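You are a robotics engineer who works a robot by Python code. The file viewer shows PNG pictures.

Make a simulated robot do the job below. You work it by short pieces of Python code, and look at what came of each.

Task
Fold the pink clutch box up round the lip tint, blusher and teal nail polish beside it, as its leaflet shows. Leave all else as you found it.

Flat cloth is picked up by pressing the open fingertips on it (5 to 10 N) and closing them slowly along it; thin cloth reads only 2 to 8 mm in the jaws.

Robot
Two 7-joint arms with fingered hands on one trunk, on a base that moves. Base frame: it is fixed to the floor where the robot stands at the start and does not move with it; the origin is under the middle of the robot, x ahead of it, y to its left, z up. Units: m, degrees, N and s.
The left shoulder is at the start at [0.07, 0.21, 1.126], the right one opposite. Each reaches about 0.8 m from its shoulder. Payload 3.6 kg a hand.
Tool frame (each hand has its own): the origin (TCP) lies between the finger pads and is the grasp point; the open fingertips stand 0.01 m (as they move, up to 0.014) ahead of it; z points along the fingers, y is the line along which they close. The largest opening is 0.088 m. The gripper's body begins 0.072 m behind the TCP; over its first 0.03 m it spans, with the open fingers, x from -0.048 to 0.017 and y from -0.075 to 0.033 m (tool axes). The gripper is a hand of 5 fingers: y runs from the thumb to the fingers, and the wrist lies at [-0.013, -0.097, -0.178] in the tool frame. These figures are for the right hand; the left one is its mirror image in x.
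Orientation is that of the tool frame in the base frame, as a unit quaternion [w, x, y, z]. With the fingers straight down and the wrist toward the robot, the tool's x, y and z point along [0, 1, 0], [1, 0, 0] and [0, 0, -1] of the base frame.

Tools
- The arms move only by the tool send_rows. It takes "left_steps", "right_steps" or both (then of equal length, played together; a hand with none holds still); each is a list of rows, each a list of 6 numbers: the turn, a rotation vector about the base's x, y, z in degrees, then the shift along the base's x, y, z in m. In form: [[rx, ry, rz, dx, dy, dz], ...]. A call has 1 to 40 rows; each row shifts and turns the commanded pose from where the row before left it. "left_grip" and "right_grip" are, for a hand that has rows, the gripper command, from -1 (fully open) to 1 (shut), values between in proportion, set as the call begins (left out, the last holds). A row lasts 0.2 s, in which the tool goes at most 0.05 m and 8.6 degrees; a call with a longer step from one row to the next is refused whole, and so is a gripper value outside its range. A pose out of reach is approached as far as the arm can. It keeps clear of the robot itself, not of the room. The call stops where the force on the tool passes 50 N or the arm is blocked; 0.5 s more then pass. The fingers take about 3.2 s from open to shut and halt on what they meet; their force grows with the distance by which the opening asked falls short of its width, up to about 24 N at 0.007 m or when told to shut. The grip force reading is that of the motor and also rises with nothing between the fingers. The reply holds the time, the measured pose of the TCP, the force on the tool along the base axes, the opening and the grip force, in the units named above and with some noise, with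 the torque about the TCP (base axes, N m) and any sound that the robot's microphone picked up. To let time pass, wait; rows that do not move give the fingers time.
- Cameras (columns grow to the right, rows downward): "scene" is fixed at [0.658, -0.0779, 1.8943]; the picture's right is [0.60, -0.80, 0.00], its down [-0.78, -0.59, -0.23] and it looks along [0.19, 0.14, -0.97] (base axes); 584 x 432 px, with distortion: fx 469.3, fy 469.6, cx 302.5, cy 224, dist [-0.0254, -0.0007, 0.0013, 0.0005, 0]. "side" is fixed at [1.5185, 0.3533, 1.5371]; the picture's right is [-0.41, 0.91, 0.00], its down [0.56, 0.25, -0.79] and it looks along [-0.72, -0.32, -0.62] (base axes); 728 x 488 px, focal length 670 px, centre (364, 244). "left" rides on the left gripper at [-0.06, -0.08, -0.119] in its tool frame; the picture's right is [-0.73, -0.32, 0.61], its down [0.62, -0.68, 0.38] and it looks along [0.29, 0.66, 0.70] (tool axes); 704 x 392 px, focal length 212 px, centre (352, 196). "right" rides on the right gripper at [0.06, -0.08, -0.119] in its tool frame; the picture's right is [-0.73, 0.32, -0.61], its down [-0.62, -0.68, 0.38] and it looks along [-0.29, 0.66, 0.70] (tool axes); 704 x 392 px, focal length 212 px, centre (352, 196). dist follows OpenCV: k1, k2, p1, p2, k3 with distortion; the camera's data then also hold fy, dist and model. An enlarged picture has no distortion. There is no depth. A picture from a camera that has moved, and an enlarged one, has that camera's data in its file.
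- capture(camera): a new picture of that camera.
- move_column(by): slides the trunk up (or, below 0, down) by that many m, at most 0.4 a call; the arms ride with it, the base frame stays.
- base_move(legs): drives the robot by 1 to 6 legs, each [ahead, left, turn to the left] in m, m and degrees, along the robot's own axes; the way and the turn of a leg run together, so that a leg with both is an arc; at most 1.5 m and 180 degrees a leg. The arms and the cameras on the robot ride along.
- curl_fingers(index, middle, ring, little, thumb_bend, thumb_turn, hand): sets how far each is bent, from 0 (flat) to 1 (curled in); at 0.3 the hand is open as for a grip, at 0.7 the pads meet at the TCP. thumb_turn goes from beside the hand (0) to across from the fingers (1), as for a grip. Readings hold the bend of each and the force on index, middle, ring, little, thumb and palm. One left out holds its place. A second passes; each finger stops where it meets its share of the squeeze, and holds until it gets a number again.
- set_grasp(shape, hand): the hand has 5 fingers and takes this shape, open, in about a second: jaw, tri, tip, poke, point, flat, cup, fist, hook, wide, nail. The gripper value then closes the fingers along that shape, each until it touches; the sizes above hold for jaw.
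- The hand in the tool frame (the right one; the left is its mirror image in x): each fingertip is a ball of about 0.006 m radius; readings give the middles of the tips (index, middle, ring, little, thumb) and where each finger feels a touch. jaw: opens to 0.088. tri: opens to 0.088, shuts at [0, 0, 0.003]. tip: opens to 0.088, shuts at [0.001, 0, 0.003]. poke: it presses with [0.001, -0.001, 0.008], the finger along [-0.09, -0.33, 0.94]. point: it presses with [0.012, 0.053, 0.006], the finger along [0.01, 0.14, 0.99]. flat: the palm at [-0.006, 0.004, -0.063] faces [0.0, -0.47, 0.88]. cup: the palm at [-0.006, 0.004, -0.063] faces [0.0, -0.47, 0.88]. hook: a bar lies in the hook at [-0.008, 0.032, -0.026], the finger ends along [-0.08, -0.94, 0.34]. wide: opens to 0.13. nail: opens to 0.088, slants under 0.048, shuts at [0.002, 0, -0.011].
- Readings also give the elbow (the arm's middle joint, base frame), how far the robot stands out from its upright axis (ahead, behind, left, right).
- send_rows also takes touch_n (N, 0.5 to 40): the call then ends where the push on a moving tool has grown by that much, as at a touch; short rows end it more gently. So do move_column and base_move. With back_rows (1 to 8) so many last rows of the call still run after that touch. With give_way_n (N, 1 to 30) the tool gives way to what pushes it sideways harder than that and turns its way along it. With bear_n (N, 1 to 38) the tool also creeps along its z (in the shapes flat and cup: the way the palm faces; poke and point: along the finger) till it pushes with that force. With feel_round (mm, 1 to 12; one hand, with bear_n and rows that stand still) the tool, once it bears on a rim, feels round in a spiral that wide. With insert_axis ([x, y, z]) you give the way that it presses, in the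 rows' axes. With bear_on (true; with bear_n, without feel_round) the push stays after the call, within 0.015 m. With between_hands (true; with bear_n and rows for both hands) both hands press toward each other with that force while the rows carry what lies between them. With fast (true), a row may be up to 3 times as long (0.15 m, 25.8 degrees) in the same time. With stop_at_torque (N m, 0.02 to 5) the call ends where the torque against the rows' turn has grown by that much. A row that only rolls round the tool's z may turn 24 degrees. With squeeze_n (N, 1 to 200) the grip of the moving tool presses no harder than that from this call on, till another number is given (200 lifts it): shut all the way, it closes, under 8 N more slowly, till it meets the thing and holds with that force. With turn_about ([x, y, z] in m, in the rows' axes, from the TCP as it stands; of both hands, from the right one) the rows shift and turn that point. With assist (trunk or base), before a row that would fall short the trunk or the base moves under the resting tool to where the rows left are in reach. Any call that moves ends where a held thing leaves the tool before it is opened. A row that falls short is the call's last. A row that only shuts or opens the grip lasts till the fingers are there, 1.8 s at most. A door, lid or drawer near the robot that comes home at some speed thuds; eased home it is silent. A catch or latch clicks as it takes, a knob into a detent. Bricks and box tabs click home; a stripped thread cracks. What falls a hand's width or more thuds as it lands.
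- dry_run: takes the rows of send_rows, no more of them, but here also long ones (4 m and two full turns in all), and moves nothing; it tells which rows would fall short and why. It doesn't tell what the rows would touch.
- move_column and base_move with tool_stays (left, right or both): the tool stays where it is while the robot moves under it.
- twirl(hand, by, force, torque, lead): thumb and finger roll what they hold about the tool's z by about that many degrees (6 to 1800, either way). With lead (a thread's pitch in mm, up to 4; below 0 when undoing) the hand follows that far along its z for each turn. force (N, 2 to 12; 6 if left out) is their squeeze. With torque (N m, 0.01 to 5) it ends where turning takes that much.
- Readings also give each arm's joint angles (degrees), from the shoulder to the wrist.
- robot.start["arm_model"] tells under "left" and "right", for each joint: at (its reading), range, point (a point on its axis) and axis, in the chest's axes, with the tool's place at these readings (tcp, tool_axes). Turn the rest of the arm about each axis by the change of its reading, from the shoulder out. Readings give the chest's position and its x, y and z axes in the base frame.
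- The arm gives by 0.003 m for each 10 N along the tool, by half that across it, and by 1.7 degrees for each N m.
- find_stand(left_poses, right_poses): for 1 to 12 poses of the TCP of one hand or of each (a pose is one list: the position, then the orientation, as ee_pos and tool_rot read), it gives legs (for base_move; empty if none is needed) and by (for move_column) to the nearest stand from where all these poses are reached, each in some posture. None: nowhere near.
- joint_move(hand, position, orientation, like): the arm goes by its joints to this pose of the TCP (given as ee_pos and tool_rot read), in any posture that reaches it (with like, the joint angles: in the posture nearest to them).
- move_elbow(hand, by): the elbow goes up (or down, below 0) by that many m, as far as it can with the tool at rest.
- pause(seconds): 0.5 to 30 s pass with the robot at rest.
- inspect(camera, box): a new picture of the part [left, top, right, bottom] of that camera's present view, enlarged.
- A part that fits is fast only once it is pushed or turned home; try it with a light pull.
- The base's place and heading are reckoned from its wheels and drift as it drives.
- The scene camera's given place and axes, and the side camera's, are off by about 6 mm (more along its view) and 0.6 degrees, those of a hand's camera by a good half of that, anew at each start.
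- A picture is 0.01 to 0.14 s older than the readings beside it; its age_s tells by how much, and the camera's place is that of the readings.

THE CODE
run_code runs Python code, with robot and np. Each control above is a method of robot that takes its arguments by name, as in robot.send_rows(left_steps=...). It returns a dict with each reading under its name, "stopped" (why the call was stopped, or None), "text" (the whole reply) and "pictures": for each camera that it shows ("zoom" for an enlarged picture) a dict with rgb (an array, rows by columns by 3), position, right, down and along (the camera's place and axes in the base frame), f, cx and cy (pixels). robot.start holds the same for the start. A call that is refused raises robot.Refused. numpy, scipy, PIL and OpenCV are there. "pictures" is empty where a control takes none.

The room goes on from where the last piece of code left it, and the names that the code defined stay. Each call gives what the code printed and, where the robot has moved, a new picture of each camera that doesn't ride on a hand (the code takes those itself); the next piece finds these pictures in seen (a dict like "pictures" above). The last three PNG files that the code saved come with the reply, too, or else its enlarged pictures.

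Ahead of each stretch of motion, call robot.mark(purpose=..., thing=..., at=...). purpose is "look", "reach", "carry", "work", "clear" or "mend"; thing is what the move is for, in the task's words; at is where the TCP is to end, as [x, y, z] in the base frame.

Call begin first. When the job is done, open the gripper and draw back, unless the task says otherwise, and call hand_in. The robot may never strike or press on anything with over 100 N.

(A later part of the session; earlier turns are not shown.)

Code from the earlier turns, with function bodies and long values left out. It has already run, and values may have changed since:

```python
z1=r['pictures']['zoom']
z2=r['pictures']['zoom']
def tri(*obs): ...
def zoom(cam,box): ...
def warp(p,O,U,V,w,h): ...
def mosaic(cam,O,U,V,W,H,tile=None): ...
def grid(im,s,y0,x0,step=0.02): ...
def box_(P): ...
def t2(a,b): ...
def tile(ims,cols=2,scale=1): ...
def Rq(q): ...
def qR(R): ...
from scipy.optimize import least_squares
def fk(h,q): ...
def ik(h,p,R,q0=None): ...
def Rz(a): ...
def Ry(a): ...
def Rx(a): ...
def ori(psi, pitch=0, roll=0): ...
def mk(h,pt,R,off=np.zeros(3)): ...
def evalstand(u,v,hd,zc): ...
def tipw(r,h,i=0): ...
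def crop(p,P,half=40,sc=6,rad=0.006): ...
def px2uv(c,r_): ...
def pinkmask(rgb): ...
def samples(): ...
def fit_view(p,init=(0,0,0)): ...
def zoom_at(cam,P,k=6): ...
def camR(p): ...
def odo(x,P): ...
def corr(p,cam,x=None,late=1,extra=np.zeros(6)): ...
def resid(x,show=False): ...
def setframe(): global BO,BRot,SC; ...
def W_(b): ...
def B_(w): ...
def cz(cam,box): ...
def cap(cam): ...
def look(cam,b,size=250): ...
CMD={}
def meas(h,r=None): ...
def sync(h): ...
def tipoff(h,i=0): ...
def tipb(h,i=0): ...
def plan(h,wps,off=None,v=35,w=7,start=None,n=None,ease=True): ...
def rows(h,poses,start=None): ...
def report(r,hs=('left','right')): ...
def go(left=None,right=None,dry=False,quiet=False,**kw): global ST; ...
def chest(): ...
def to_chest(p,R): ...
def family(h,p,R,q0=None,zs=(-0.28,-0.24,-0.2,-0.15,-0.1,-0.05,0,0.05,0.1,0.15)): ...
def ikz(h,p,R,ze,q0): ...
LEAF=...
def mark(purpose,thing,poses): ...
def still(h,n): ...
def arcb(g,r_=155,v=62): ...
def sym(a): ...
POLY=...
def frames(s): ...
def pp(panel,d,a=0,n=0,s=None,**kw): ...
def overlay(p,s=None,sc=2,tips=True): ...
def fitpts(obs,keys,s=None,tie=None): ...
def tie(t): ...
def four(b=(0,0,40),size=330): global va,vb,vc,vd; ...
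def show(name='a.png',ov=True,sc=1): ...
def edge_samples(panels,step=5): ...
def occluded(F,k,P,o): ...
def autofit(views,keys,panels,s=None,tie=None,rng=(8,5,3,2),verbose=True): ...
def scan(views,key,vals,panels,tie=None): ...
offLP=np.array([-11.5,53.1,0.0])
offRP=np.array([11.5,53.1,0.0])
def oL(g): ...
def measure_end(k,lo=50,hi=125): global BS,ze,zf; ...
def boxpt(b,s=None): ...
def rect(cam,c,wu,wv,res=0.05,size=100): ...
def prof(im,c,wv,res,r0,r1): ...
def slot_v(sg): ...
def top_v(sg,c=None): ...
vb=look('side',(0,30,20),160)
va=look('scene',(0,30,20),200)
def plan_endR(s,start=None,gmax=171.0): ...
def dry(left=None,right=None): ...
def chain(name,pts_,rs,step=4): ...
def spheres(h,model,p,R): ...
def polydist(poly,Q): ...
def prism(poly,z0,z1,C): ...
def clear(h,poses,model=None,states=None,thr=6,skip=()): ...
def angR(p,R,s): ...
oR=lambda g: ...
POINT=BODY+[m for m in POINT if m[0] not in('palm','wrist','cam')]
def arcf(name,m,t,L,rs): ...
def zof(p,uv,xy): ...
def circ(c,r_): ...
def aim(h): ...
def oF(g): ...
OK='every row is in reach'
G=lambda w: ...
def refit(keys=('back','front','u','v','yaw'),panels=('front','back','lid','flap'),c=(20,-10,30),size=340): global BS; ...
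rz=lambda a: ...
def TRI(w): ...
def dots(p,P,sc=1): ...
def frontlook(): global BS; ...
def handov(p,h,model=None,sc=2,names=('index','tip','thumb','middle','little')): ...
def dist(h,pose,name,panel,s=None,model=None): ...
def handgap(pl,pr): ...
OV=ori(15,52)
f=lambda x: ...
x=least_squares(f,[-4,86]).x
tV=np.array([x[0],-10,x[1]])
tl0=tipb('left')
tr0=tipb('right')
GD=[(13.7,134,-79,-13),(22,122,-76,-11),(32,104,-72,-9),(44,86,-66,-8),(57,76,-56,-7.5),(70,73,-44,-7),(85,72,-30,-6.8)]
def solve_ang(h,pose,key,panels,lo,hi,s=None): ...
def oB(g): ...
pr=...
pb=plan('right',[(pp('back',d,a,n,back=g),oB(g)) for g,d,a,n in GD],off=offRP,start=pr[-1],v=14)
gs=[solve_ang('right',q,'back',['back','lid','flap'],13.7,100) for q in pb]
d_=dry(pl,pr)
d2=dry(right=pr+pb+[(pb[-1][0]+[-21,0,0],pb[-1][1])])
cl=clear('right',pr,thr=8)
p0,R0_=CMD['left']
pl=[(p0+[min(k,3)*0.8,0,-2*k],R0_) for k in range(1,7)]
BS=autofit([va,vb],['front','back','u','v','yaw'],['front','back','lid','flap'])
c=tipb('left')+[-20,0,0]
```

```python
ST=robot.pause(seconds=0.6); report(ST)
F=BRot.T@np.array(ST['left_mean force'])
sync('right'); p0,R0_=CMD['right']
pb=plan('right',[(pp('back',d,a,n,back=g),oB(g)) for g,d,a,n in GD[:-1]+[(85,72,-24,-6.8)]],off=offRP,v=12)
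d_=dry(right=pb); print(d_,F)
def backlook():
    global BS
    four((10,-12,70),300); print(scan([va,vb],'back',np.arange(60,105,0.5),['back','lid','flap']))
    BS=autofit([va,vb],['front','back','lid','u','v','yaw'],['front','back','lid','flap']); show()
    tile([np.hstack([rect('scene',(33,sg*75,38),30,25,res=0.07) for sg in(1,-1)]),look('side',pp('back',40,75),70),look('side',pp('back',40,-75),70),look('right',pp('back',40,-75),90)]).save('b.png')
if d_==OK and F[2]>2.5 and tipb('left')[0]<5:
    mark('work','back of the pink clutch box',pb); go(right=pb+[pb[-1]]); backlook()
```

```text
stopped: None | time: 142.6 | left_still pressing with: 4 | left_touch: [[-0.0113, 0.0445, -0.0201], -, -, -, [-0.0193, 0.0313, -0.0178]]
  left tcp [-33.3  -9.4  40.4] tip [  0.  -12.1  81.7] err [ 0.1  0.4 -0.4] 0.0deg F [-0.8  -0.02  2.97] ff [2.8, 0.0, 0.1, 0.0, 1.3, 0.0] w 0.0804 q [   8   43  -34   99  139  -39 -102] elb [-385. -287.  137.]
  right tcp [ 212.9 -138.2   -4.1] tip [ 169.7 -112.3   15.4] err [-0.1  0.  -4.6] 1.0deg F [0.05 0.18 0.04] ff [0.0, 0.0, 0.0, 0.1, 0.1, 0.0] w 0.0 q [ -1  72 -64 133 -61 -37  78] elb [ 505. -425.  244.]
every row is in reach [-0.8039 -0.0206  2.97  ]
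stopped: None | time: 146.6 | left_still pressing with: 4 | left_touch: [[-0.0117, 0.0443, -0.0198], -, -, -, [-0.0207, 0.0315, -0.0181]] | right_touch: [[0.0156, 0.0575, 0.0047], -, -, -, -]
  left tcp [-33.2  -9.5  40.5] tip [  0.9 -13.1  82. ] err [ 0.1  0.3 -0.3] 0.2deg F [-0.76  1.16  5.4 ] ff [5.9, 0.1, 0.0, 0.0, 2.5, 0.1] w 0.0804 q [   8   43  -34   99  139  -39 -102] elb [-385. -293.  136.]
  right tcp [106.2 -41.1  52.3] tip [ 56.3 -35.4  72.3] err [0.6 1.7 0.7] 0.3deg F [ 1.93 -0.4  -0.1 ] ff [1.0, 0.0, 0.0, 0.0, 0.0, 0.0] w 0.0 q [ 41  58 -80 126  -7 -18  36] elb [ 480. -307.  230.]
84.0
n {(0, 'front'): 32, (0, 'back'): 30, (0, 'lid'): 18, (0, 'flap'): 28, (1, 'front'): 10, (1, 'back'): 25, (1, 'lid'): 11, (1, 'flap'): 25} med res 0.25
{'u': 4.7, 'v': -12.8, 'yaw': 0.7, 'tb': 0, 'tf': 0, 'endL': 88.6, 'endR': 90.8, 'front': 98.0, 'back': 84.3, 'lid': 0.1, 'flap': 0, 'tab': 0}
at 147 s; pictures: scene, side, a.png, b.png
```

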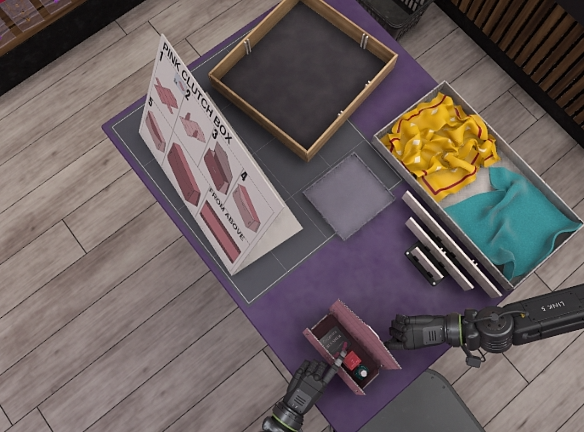

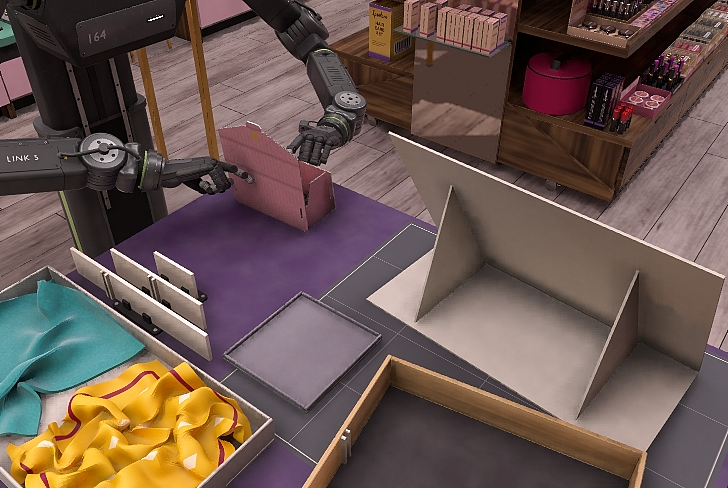

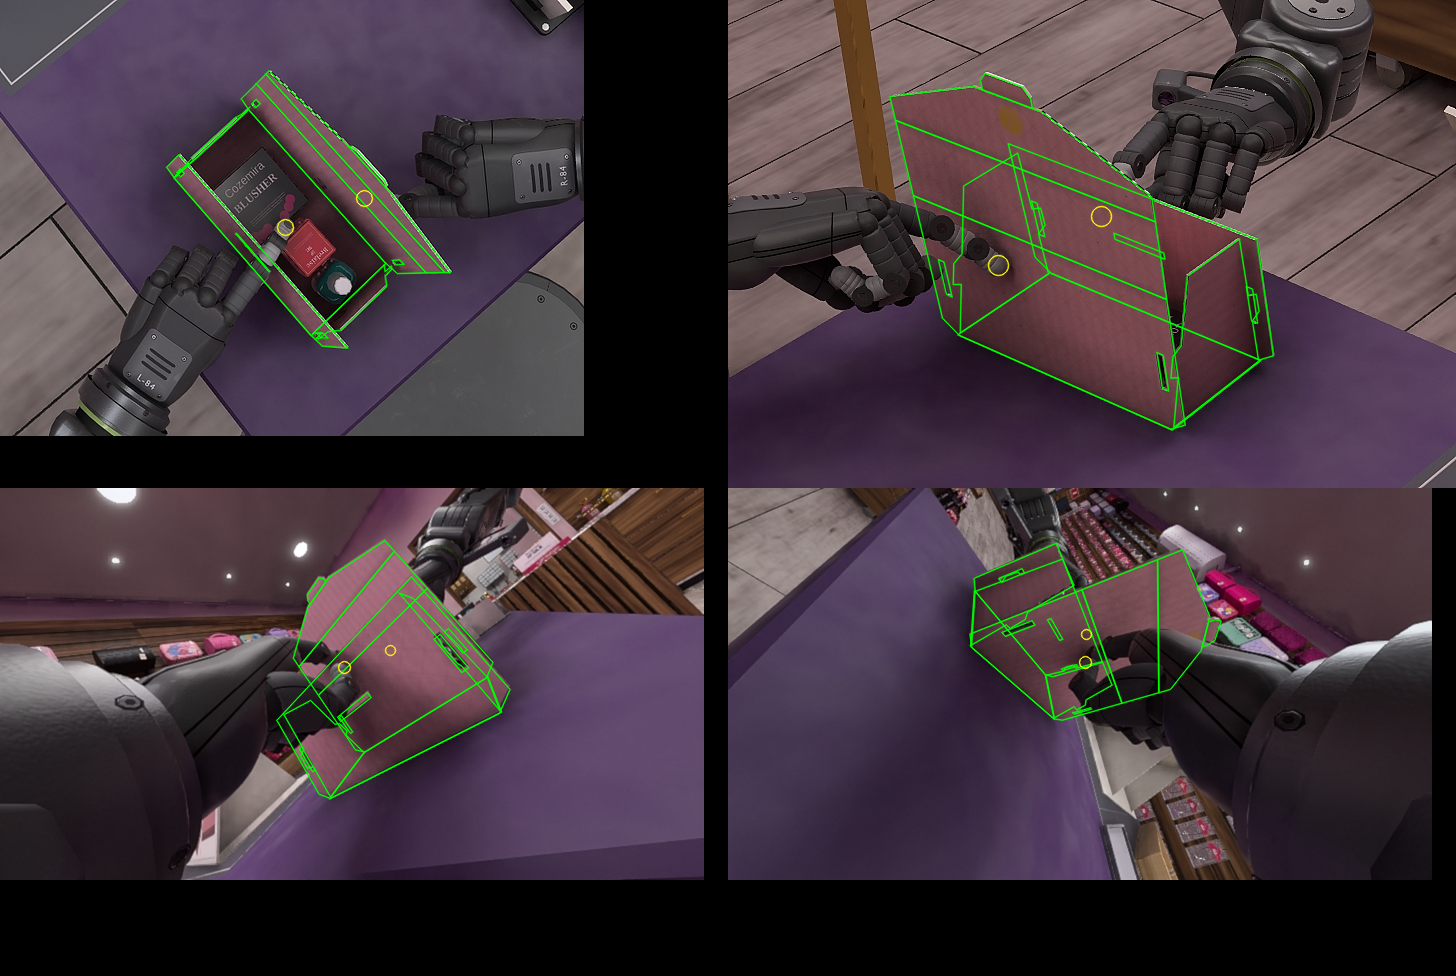

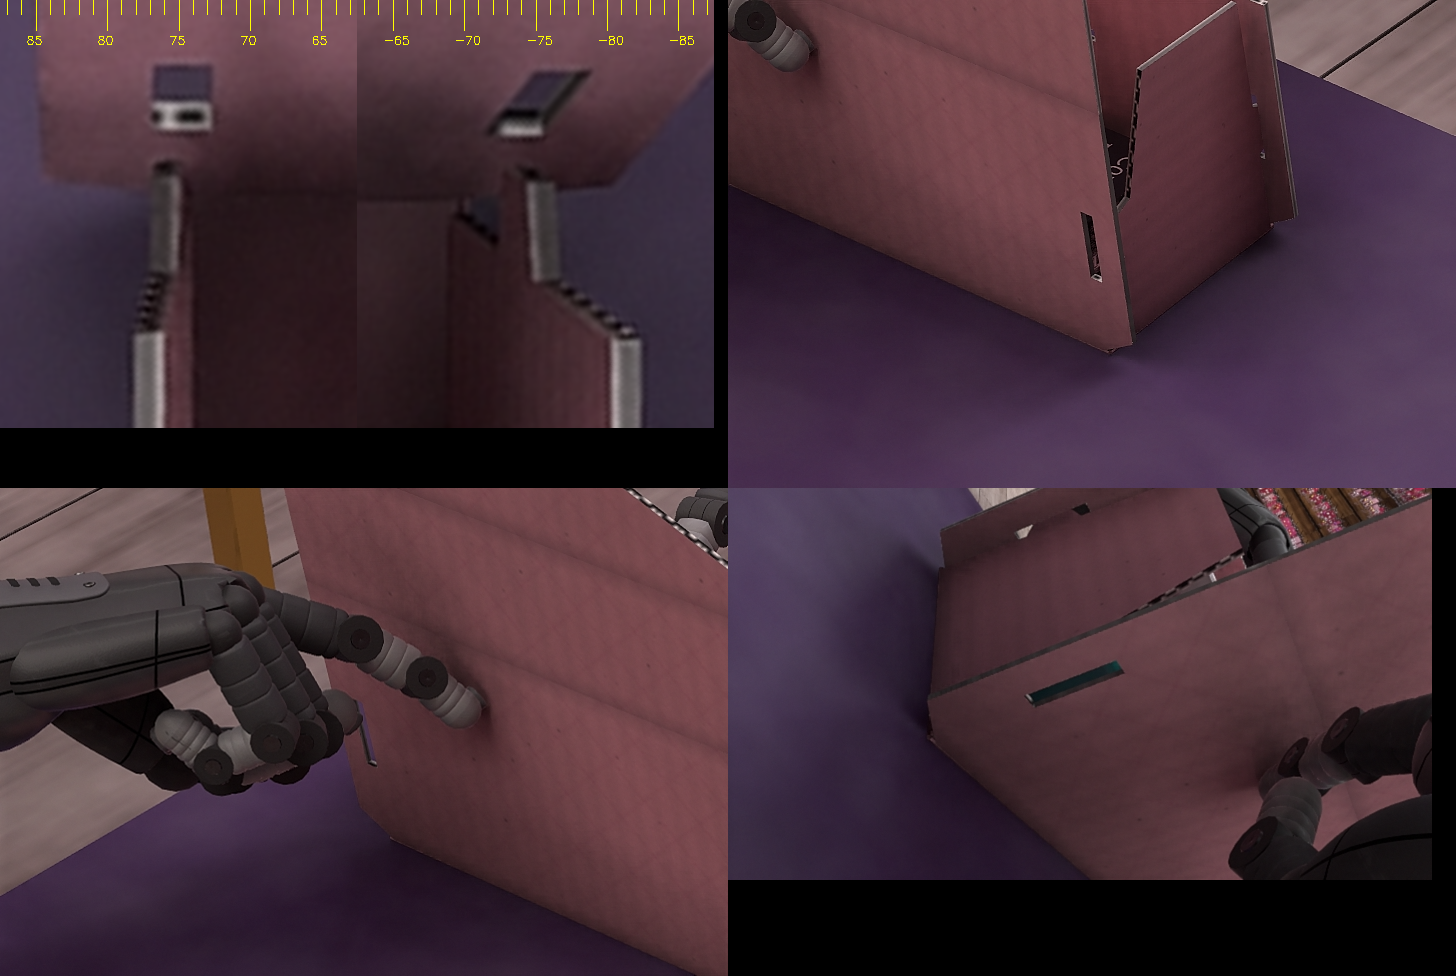

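```python
import inspect as _i
print(BS)
print(CMD)
print(meas('left'),meas('right'))
print(tipb('left'),tipb('right'))
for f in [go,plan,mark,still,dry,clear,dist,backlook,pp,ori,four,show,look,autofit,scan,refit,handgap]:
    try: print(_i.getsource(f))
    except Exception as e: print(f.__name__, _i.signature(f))
```

```text
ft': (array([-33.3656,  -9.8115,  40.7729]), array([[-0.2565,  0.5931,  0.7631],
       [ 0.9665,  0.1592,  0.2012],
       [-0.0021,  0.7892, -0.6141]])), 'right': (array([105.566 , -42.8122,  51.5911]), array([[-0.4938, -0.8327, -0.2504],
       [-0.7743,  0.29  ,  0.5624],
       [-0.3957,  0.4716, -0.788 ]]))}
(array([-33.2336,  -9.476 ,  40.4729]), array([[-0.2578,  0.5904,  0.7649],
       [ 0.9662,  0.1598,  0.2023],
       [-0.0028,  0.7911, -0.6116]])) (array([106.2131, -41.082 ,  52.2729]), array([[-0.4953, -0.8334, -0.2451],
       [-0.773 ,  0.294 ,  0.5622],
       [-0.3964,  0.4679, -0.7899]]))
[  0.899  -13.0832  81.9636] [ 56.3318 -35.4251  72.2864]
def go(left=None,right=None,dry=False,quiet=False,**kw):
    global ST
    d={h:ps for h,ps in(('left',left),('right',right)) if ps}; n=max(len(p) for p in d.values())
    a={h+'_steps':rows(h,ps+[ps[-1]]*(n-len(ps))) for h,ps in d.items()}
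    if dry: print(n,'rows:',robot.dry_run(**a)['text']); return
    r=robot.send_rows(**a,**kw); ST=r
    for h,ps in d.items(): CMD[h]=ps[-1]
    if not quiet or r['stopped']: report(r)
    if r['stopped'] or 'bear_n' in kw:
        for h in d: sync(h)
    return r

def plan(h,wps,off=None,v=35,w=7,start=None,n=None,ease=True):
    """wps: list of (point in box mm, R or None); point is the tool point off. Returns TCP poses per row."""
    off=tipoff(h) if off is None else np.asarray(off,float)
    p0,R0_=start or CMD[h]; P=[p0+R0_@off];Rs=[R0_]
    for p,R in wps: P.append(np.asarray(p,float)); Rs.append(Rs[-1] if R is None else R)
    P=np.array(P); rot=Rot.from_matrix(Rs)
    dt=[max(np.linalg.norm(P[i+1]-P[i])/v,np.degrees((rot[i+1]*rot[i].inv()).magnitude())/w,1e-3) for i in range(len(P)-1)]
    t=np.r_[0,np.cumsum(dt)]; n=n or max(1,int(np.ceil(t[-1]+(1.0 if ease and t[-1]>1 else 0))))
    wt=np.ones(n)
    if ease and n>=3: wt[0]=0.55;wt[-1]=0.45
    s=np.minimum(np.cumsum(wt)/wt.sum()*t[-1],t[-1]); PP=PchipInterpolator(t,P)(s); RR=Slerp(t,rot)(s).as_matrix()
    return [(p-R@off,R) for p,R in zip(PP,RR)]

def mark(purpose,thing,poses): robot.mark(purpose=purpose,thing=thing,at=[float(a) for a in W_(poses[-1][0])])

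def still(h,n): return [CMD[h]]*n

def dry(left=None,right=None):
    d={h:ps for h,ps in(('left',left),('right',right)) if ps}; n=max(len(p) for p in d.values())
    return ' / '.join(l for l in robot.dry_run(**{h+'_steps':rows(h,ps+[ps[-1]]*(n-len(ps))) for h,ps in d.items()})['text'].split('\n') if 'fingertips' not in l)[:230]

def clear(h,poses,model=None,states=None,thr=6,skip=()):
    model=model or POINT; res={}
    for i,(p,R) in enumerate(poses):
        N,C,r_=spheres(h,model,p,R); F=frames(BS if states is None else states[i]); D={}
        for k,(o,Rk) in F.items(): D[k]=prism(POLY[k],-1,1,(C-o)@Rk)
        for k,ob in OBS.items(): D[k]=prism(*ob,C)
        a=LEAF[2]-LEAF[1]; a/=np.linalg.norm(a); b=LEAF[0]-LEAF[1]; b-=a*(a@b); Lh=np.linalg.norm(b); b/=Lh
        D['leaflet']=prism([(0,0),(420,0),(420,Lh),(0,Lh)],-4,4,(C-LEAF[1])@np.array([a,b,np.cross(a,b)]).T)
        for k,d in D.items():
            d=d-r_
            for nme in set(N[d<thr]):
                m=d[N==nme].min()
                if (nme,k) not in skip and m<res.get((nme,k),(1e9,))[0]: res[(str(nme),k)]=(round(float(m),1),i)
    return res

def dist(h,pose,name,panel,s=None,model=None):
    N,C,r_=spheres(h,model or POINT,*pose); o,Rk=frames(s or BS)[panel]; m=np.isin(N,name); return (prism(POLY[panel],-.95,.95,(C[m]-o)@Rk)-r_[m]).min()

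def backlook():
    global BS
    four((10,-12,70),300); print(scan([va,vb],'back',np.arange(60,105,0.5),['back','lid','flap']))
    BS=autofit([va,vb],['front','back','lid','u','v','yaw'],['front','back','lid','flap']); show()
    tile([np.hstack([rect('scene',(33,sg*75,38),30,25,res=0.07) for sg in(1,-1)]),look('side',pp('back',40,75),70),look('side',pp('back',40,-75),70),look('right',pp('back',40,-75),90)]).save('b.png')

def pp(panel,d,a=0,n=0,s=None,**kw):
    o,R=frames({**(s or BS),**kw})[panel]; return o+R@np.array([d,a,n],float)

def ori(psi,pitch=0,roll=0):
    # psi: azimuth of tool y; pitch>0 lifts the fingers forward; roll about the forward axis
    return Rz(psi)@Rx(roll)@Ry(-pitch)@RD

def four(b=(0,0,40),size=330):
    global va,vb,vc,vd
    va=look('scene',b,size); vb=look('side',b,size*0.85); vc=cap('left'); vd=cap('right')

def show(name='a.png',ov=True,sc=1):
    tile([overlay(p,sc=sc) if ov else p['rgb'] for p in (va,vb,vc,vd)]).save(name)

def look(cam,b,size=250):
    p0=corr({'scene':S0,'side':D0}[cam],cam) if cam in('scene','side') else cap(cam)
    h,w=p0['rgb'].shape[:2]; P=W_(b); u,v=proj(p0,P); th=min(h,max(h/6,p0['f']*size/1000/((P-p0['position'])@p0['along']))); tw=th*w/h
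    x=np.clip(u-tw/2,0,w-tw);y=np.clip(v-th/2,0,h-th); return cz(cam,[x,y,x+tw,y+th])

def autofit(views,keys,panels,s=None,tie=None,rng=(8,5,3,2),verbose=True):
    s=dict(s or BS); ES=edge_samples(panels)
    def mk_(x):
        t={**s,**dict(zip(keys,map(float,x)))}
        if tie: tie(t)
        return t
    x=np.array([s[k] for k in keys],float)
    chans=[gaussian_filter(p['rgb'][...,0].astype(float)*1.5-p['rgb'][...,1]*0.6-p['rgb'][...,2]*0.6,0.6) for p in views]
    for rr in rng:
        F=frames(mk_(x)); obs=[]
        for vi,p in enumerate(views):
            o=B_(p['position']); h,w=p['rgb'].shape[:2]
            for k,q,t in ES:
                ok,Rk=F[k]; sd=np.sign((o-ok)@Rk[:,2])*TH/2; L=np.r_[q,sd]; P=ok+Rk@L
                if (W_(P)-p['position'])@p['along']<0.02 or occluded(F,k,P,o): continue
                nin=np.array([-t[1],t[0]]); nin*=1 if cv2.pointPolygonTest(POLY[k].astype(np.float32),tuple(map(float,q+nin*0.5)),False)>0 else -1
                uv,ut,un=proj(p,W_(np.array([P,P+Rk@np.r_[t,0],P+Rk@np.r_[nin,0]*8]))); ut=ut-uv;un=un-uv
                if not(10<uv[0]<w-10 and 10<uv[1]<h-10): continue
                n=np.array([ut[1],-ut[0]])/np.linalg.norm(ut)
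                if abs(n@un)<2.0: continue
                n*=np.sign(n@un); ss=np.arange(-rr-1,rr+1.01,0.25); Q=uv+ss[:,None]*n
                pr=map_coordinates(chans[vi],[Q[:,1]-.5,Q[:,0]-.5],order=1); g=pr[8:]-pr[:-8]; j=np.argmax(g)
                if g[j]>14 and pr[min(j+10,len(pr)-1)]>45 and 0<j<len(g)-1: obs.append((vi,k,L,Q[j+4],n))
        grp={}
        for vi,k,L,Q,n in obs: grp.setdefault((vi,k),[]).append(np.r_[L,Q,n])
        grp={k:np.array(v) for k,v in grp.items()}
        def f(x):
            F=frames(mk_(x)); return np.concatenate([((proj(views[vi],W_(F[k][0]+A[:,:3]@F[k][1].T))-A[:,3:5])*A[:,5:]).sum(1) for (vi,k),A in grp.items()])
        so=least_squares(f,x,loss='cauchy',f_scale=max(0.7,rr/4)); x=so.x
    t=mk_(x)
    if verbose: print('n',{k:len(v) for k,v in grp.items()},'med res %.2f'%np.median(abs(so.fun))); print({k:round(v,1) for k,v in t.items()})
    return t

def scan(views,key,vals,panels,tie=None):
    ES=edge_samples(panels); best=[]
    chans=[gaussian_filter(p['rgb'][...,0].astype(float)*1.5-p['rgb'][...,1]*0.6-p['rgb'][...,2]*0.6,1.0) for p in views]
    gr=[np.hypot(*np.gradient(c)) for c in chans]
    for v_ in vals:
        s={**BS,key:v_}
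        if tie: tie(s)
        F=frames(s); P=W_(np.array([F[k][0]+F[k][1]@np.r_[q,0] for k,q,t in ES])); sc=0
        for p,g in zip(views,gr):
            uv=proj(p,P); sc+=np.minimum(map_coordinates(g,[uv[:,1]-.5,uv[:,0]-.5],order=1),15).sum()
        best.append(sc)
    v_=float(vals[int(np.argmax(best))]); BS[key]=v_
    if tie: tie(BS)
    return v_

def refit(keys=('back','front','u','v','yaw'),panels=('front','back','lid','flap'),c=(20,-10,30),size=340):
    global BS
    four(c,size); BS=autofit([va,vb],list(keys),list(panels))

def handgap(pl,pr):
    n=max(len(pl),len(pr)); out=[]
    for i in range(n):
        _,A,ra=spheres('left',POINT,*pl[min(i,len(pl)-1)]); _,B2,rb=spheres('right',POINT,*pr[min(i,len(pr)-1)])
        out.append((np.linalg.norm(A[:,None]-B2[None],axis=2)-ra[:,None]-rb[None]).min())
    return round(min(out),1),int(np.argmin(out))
at 147 s; pictures: none, as the robot has not moved
```

```python
p0,R0_=CMD['right']
ps=[(p0+np.array([-3.*k,0,0]),R0_) for k in range(1,9)]
print(dry(right=ps)==OK, clear('right',ps[-1:],states=[{**BS,'back':99}]))
mark('work','back of the pink clutch box',ps)
r=go(right=ps,touch_n=3.0)
print(tipb('left'),tipb('right'))
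backlook()
```

```text
True {('tip', 'back'): (-5.9, 0), ('index', 'back'): (-2.6, 0), ('index', 'lid'): (1.6, 0)}
stopped: stopped in row 8 (right hand): the force on the tool changed by as much as was asked; the commanded pose now lies on the row's line, as far along as the tool got | time: 148.7 | left_still pressing with: 4 | left_touch: [[-0.0106, 0.0428, -0.0198], -, -, -, [-0.0201, 0.0309, -0.0177]] | right_touch: [[0.0157, 0.058, 0.0045], -, -, -, -] | heard: click, click
  left tcp [-33.5  -9.5  41.1] tip [ -0.7 -12.1  82.5] err [-0.2  0.3  0.3] 0.4deg F [-1.51 -1.04  4.9 ] ff [4.6, 0.1, 0.1, 0.0, 2.7, 0.1] w 0.0804 q [   8   43  -34   99  139  -39 -101] elb [-385. -293.  136.]
  right tcp [ 89.3 -43.   52.5] tip [ 39.9 -36.9  73.2] err [ 7.8 -0.2  0.9] 0.3deg F [ 1.68  0.26 -0.4 ] ff [1.1, 0.0, 0.0, 0.0, 0.0, 0.0] w 0.0805 q [ 41  56 -81 126  -6 -21  35] elb [ 471. -299.  218.]
[ -0.6555 -12.0661  82.518 ] [ 39.8658 -36.9171  73.1663]
98.5
n {(0, 'front'): 34, (0, 'back'): 32, (0, 'lid'): 18, (0, 'flap'): 6, (1, 'front'): 1, (1, 'back'): 28, (1, 'lid'): 18, (1, 'flap'): 31} med res 0.22
{'u': 4.0, 'v': -12.5, 'yaw': 0.7, 'tb': 0, 'tf': 0, 'endL': 88.6, 'endR': 90.8, 'front': 98.4, 'back': 98.4, 'lid': 0.4, 'flap': 0, 'tab': 0}
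at 149 s; pictures: scene, side, a.png, b.png
```

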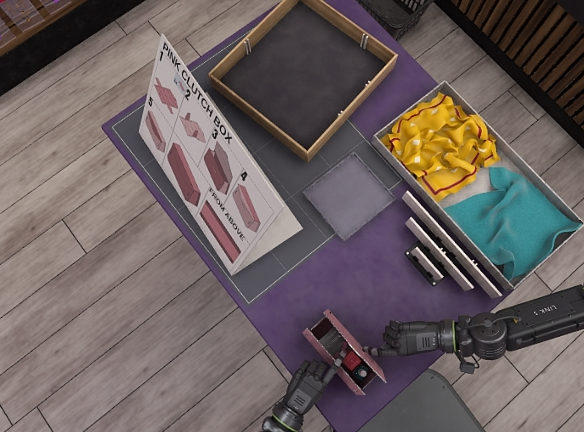

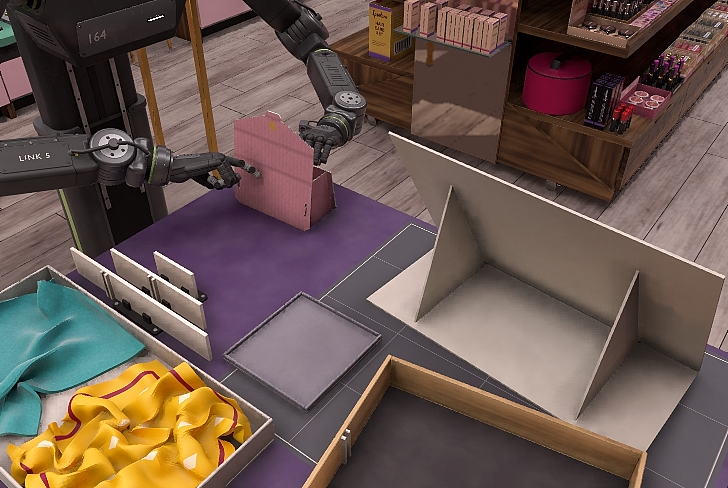

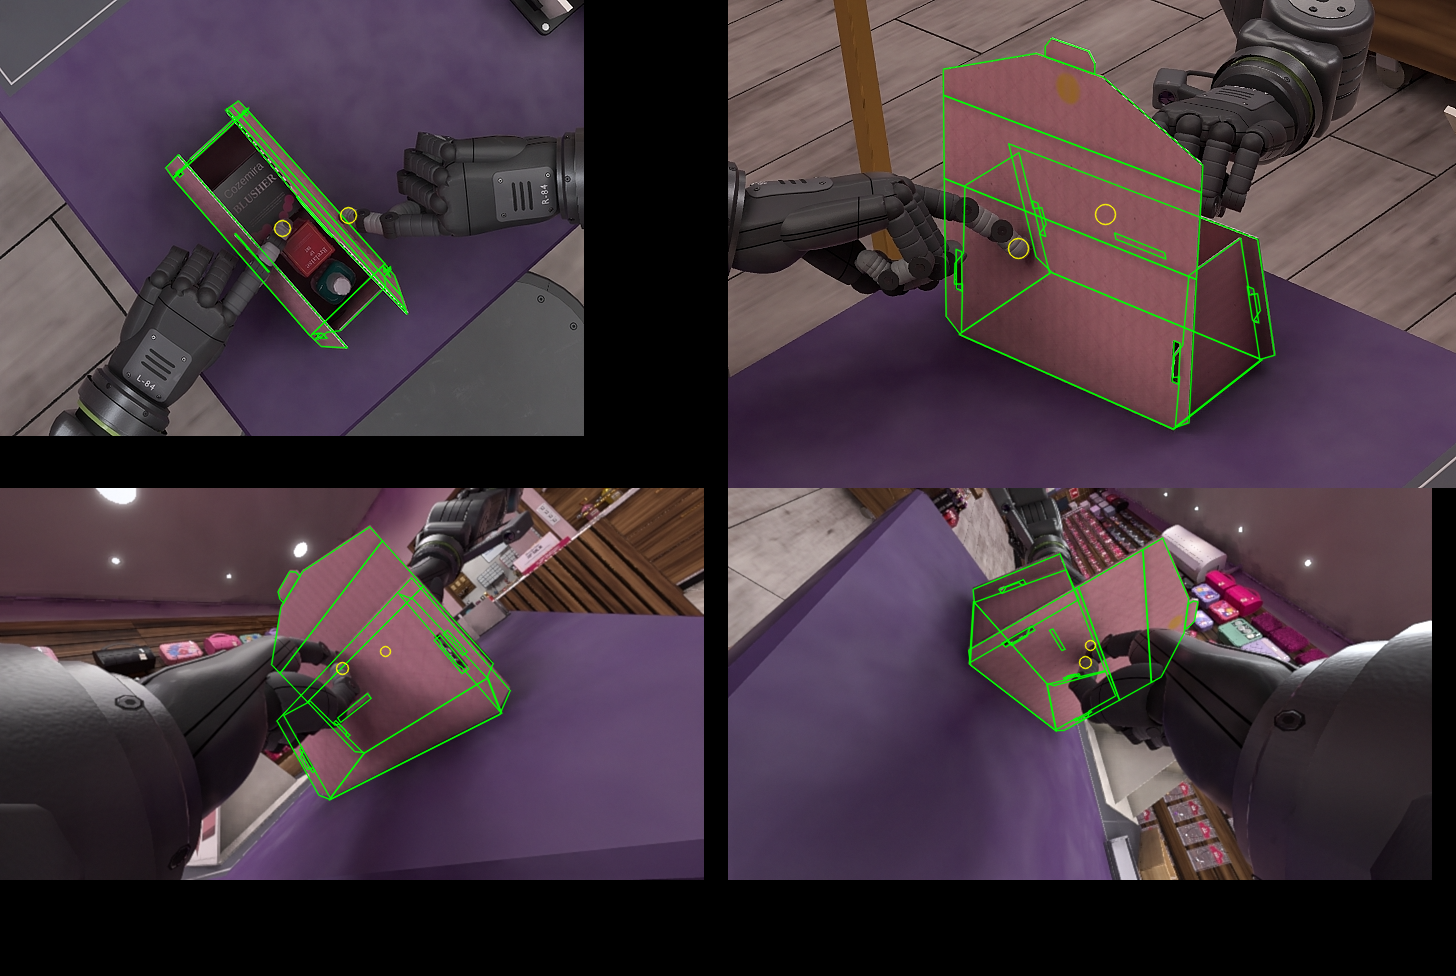

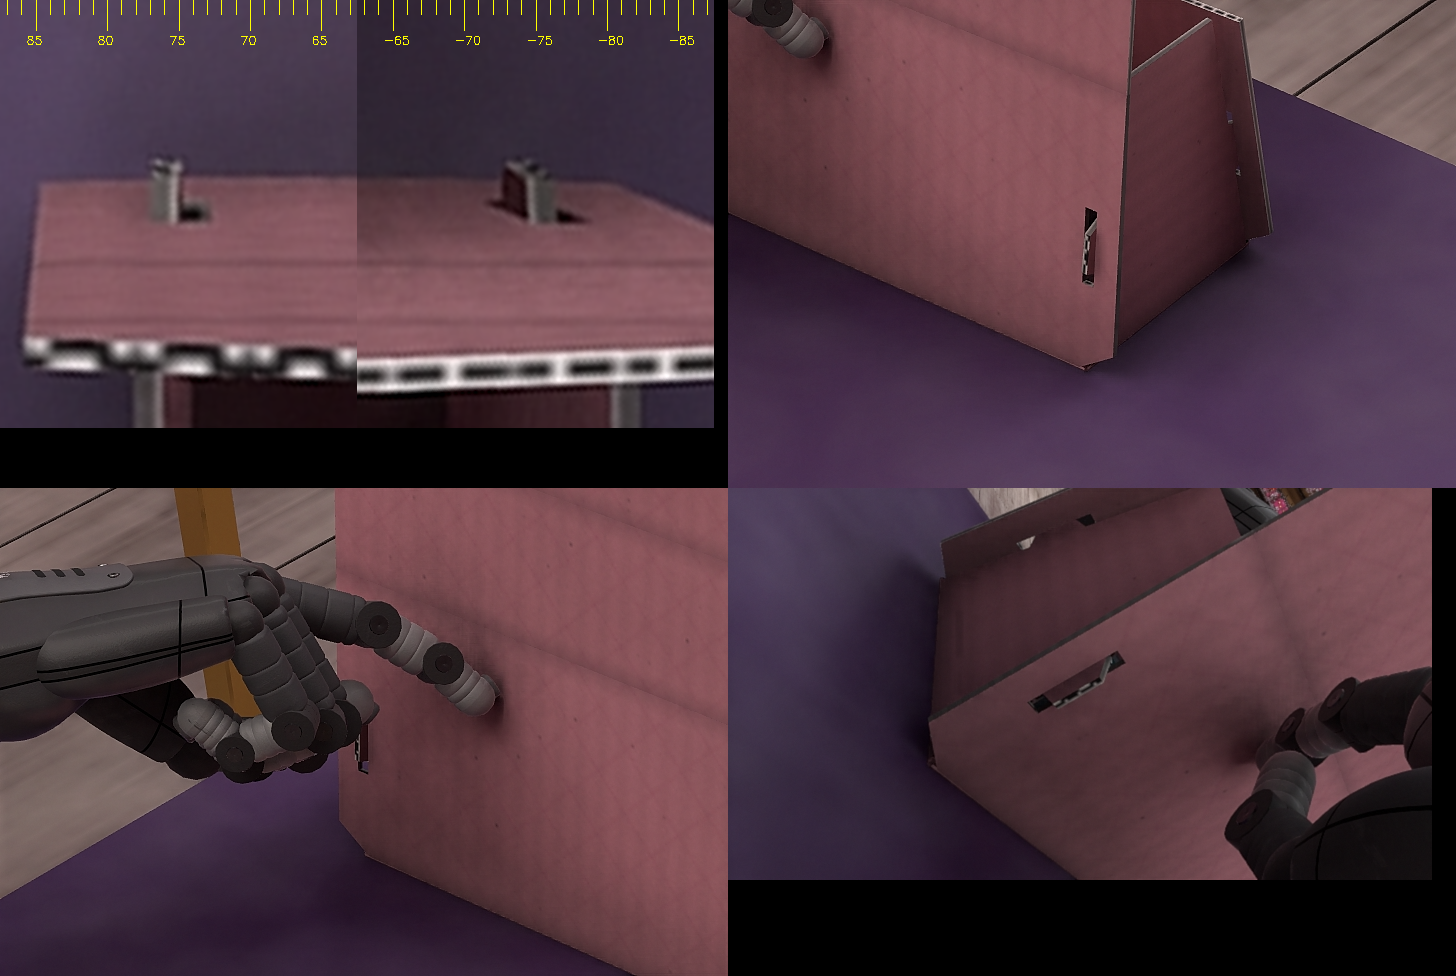

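```python
print(POLY['flap'],POLY['tab'],POLY['lid'])
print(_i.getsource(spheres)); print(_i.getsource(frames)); print(POINT)
for a in (0,30,40,45,50,55,60,70,81.6):
    s={**BS,'lid':a}
    print(a,pp('lid',37,0,-6.7,lid=a).round(1),pp('tab',10.6,0,0,lid=a).round(1),{k:v for k,v in clear('left',[meas('left')],states=[s],thr=30).items() if k[1] in('lid','flap','tab')})
c=LEAF.mean(0); print(LEAF)
z1=look('scene',LEAF[0]*0.5+LEAF[1]*0.25+LEAF[3]*0.2+LEAF[2]*0.05,260)
z2=look('scene',c,420)
tile([z1,z2]).save('a.png')
```

```text
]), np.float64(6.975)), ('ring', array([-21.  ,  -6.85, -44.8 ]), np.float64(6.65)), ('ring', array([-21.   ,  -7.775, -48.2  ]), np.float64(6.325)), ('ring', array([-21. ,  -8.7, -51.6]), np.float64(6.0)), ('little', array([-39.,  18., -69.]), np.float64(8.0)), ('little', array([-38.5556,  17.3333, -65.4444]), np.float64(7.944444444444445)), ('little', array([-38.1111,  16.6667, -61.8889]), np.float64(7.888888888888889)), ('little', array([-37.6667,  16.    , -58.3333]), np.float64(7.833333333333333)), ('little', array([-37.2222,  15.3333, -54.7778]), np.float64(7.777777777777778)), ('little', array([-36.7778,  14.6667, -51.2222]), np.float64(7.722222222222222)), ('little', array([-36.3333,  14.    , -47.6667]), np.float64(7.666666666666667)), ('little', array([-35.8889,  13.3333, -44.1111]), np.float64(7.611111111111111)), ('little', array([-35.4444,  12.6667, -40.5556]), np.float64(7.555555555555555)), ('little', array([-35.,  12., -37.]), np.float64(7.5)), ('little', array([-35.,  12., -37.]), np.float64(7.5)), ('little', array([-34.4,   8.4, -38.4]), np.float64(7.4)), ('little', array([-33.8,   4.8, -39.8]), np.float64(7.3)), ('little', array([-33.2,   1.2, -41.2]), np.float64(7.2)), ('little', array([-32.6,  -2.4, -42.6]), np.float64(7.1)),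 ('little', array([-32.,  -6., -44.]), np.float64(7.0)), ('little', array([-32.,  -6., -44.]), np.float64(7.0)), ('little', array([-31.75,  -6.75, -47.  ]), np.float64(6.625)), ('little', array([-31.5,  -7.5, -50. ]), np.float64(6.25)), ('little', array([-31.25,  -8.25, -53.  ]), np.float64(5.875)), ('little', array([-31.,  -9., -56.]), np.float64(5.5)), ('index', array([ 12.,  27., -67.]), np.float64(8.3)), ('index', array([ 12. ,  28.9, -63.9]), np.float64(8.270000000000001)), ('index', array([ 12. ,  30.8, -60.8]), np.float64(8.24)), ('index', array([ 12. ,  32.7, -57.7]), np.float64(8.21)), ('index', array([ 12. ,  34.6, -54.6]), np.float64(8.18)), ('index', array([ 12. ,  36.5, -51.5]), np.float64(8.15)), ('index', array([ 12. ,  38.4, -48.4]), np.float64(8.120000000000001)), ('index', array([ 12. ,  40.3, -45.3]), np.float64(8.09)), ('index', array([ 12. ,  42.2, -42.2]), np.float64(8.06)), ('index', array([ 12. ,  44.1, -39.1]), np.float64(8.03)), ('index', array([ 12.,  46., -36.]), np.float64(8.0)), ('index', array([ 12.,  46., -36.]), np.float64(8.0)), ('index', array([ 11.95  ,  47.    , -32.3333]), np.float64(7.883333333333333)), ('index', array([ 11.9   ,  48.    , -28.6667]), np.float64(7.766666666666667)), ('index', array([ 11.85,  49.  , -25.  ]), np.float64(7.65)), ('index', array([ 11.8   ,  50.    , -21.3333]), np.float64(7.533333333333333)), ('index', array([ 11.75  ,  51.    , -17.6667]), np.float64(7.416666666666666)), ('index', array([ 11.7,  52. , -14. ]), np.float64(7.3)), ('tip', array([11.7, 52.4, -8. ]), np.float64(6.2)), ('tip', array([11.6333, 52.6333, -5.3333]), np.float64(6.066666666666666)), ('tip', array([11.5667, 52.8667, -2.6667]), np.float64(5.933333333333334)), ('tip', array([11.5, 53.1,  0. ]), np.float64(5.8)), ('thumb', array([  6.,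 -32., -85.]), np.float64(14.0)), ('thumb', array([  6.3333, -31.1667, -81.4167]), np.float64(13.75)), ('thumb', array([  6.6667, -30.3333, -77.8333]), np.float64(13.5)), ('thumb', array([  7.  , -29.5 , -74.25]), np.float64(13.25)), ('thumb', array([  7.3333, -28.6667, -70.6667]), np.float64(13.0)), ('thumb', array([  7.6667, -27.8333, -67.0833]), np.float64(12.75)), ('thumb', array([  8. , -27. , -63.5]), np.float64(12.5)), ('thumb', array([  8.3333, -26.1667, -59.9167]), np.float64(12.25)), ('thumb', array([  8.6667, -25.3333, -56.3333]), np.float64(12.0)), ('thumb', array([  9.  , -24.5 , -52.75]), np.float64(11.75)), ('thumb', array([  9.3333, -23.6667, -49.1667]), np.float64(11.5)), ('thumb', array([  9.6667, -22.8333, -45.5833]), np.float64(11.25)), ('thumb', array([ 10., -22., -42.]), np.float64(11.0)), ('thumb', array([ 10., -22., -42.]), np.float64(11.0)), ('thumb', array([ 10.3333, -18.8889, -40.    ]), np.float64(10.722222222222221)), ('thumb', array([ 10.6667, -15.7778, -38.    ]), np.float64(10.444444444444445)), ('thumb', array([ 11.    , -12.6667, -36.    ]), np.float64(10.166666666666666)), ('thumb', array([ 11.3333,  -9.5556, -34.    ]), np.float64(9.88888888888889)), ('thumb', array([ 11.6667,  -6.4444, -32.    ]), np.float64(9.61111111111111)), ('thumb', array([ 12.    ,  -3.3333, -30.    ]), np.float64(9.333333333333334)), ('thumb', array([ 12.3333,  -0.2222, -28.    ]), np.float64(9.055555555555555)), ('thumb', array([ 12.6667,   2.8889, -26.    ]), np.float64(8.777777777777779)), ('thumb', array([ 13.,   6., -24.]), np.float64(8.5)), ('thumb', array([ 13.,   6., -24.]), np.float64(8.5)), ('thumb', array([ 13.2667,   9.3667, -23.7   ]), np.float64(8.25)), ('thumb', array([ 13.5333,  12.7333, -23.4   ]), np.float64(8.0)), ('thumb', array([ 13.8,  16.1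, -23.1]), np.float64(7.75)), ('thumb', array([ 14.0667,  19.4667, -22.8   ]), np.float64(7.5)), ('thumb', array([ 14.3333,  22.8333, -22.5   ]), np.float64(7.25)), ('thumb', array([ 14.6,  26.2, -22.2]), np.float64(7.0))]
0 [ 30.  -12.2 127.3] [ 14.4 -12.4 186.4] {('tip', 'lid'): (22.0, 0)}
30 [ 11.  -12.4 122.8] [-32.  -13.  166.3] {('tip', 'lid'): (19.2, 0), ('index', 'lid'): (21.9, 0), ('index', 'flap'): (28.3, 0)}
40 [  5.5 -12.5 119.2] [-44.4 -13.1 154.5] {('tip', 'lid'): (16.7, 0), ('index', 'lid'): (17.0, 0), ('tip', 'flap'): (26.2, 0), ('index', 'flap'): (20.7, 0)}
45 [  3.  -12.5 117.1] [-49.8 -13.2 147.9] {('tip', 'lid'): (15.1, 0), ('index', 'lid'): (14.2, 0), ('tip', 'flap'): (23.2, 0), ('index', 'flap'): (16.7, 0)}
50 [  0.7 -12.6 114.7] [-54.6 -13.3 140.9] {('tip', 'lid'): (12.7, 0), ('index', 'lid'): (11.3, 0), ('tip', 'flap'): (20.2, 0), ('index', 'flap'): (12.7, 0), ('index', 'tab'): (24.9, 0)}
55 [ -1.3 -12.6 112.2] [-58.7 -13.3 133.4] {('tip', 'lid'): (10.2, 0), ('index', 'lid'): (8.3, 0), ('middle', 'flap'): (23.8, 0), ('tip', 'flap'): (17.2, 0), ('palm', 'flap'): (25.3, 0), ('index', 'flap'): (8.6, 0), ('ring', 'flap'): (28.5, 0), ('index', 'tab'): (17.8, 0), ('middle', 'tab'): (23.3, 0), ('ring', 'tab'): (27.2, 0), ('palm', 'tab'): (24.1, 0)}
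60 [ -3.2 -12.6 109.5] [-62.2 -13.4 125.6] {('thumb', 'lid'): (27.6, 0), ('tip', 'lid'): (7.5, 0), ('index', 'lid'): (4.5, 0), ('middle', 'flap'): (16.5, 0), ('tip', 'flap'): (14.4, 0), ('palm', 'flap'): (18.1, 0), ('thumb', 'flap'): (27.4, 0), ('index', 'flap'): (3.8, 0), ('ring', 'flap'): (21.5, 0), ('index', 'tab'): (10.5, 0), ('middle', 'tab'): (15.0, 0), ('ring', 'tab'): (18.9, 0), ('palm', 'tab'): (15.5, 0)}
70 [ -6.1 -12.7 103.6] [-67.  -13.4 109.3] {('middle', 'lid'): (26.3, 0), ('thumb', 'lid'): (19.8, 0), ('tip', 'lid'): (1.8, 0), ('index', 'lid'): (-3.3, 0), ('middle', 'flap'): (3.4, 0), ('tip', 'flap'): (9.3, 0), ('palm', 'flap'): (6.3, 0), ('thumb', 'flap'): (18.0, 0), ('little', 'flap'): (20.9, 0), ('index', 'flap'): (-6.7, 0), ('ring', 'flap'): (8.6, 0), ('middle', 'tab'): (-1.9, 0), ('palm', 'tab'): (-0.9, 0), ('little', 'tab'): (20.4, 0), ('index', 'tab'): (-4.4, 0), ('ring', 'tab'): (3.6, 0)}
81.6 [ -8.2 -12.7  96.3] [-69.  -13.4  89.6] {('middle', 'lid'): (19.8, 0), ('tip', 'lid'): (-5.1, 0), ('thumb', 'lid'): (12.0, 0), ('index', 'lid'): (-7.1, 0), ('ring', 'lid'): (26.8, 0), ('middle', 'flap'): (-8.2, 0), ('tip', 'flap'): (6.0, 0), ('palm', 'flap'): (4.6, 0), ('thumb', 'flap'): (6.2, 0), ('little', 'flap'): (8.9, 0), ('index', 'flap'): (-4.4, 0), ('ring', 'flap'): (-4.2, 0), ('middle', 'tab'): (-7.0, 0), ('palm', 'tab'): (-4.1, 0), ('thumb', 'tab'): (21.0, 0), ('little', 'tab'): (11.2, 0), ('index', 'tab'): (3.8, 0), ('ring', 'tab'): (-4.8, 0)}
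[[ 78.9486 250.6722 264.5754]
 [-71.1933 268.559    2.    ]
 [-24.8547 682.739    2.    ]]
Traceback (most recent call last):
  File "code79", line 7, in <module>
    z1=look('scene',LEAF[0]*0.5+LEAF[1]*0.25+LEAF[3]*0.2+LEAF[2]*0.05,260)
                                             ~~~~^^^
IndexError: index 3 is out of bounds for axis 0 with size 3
at 149 s; pictures: none, as the robot has not moved
```

```python
import math
def sim2d(path,mu=0.9,lid=81.6,kc=2.0,m0=0.32,wt=32.,th0=(0,0),rest0=(0,0),te=10.,rb=5.7,step=0.1):
    # path: ball centres (x outward=-u from F, y down); hinge F at origin; angles positive = folding down
    f,t=map(math.radians,th0); fr,tr=map(math.radians,rest0); te=math.radians(te); ft=0.; out=[]; prev=None; Fmax=0; tmax=t
    P=np.array(path,float); L=np.r_[0,np.cumsum(np.linalg.norm(np.diff(P,axis=0),axis=1))]
    ss=np.arange(0,L[-1],step); X=np.interp(ss,L,P[:,0]);Y=np.interp(ss,L,P[:,1]); nxt=1
    for s_,bx,by in zip(ss,X,Y):
        for it in range(40):
            Tx,Ty=40.5*math.cos(f),40.5*math.sin(f); best=None
            for k,(ox,oy,a,Ln) in enumerate(((0,0,f,40.5),(Tx,Ty,f+t,10.6))):
                c,s=math.cos(a),math.sin(a); lx=(bx-ox)*c+(by-oy)*s; ly=-(bx-ox)*s+(by-oy)*c
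                qx=min(max(lx,0),Ln); qy=min(max(ly,-.95),.95); d=math.hypot(lx-qx,ly-qy)
                if best is None or d<best[0]: best=(d,k,ox,oy,c,s,lx,ly,qx,qy)
            d,k,ox,oy,c,s,lx,ly,qx,qy=best; Mf=Mt=0; fn=0
            if d<rb and d>1e-6:
                px,py=ox+qx*c-qy*s,oy+qx*s+qy*c; nx,ny=(px-bx)/d,(py-by)/d; fn=kc*(rb-d); tx,ty=-ny,nx
                if prev is not None:
                    pbx,pby,pf,pt=prev
                    if k==0: o2=(0,0);a2=pf
                    else: o2=(40.5*math.cos(pf),40.5*math.sin(pf));a2=pf+pt
                    p2x,p2y=o2[0]+qx*math.cos(a2)-qy*math.sin(a2),o2[1]+qx*math.sin(a2)+qy*math.cos(a2)
                    ft+=kc*(((bx-pbx)-(px-p2x))*tx+((by-pby)-(py-p2y))*ty)
                ft=min(max(ft,-mu*fn),mu*fn); Fx,Fy=fn*nx+ft*tx,fn*ny+ft*ty
                Mf=px*Fy-py*Fx; Mt=((px-Tx)*Fy-(py-Ty)*Fx) if k==1 else 0
            else: ft=0.
            prev=(bx,by,f,t)
            Mf-=169.7*m0*min(max((f-fr)/te,-1),1); Mt-=wt*m0*min(max((t-tr)/te,-1),1)
            f+=Mf/(kc*2600*3); t+=Mt/(kc*112*3+60)
        fr=max(fr,0.58*(f-math.radians(16))) if f>0 else min(fr,0.58*(f+math.radians(16))) if fr<=0 else fr
        tr=max(tr,0.58*(t-math.radians(16))); Fmax=max(Fmax,math.hypot(fn,ft)); tmax=max(tmax,t)
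        if s_+step>=L[nxt]-1e-9: out.append((round(math.degrees(f)),round(math.degrees(t)),round(math.hypot(fn,ft),1))); nxt=min(nxt+1,len(L)-1)
    return out,round(math.degrees(tmax)),round(Fmax,1),round(math.degrees(fr))
def arcpath(R=12.,c=(40.5,0),a0=-50,a1=140):
    return [(c[0]+R*math.cos(math.radians(a)),c[1]+R*math.sin(math.radians(a))) for a in np.arange(a0,a1+1,19)]
paths={'diag':[(58,-9),(50,3),(44,12),(38,15),(32,13),(30,8),(30,2)],
       'arc':[(56,-8),(52,0),(49,7),(44,13),(38,15),(32,13),(30,8),(30,2)],
       'str':[(60,-8),(52,1),(44,9),(36,12),(31,10),(31,2)]}
for nme,P in paths.items():
    print(nme,sim2d(P,step=0.2))
    for mu in(0.4,1.0):
        print(' mu',mu,[[sim2d(np.array(P)+[dx,dy],mu=mu,step=0.25)[1:3] for dx in(-2.5,0,2.5)] for dy in(-2.5,0,2.5)])
c=(LEAF[0]+LEAF[2])/2
z2=look('scene',c,330); z1=look('scene',LEAF[2]*0.8+LEAF[0]*0.2,150)
tile([z1,z2]).save('a.png')
```

```text
diag ([(9, 9, 1.5), (22, 5, 1.8), (30, -1, 1.8), (32, 0, 2.2), (26, 0, 2.3), (16, 0, 1.4)], 9, 2.3, 9)
 mu 0.4 [[(5, 2.1), (8, 1.9), (10, 1.8)], [(7, 2.1), (9, 1.9), (109, 2.9)], [(8, 2.1), (15, 1.9), (86, 7.4)]]
 mu 1.0 [[(5, 2.6), (8, 2.4), (12, 2.7)], [(7, 2.6), (9, 2.3), (131, 4.8)], [(8, 2.5), (124, 4.6), (111, 5.8)]]
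arc ([(5, 6, 0.9), (9, 33, 1.8), (13, 87, 3.1), (-1, 111, 0.7), (0, 62, 0.0), (0, 62, 0.0), (-8, 62, 1.4)], 123, 4.8, 0)
 mu 0.4 [[(7, 2.1), (9, 1.9), (136, 3.2)], [(8, 2.1), (10, 1.9), (107, 1.6)], [(9, 2.1), (107, 3.2), (84, 4.7)]]
 mu 1.0 [[(6, 2.6), (9, 2.4), (180, 3.7)], [(8, 2.6), (125, 4.9), (131, 4.3)], [(9, 2.5), (123, 4.3), (107, 5.1)]]
str ([(6, 7, 1.0), (19, 4, 1.8), (27, 0, 2.0), (28, 0, 2.3), (15, 0, 1.7)], 9, 3.8, 7)
 mu 0.4 [[(5, 2.0), (7, 1.9), (9, 1.7)], [(7, 2.0), (9, 1.9), (17, 5.1)], [(9, 2.0), (17, 5.0), (46, 4.9)]]
 mu 1.0 [[(5, 2.7), (7, 2.5), (9, 4.3)], [(7, 2.7), (9, 4.0), (170, 6.1)], [(9, 3.6), (131, 5.9), (130, 5.1)]]
at 149 s; pictures: a.png
```

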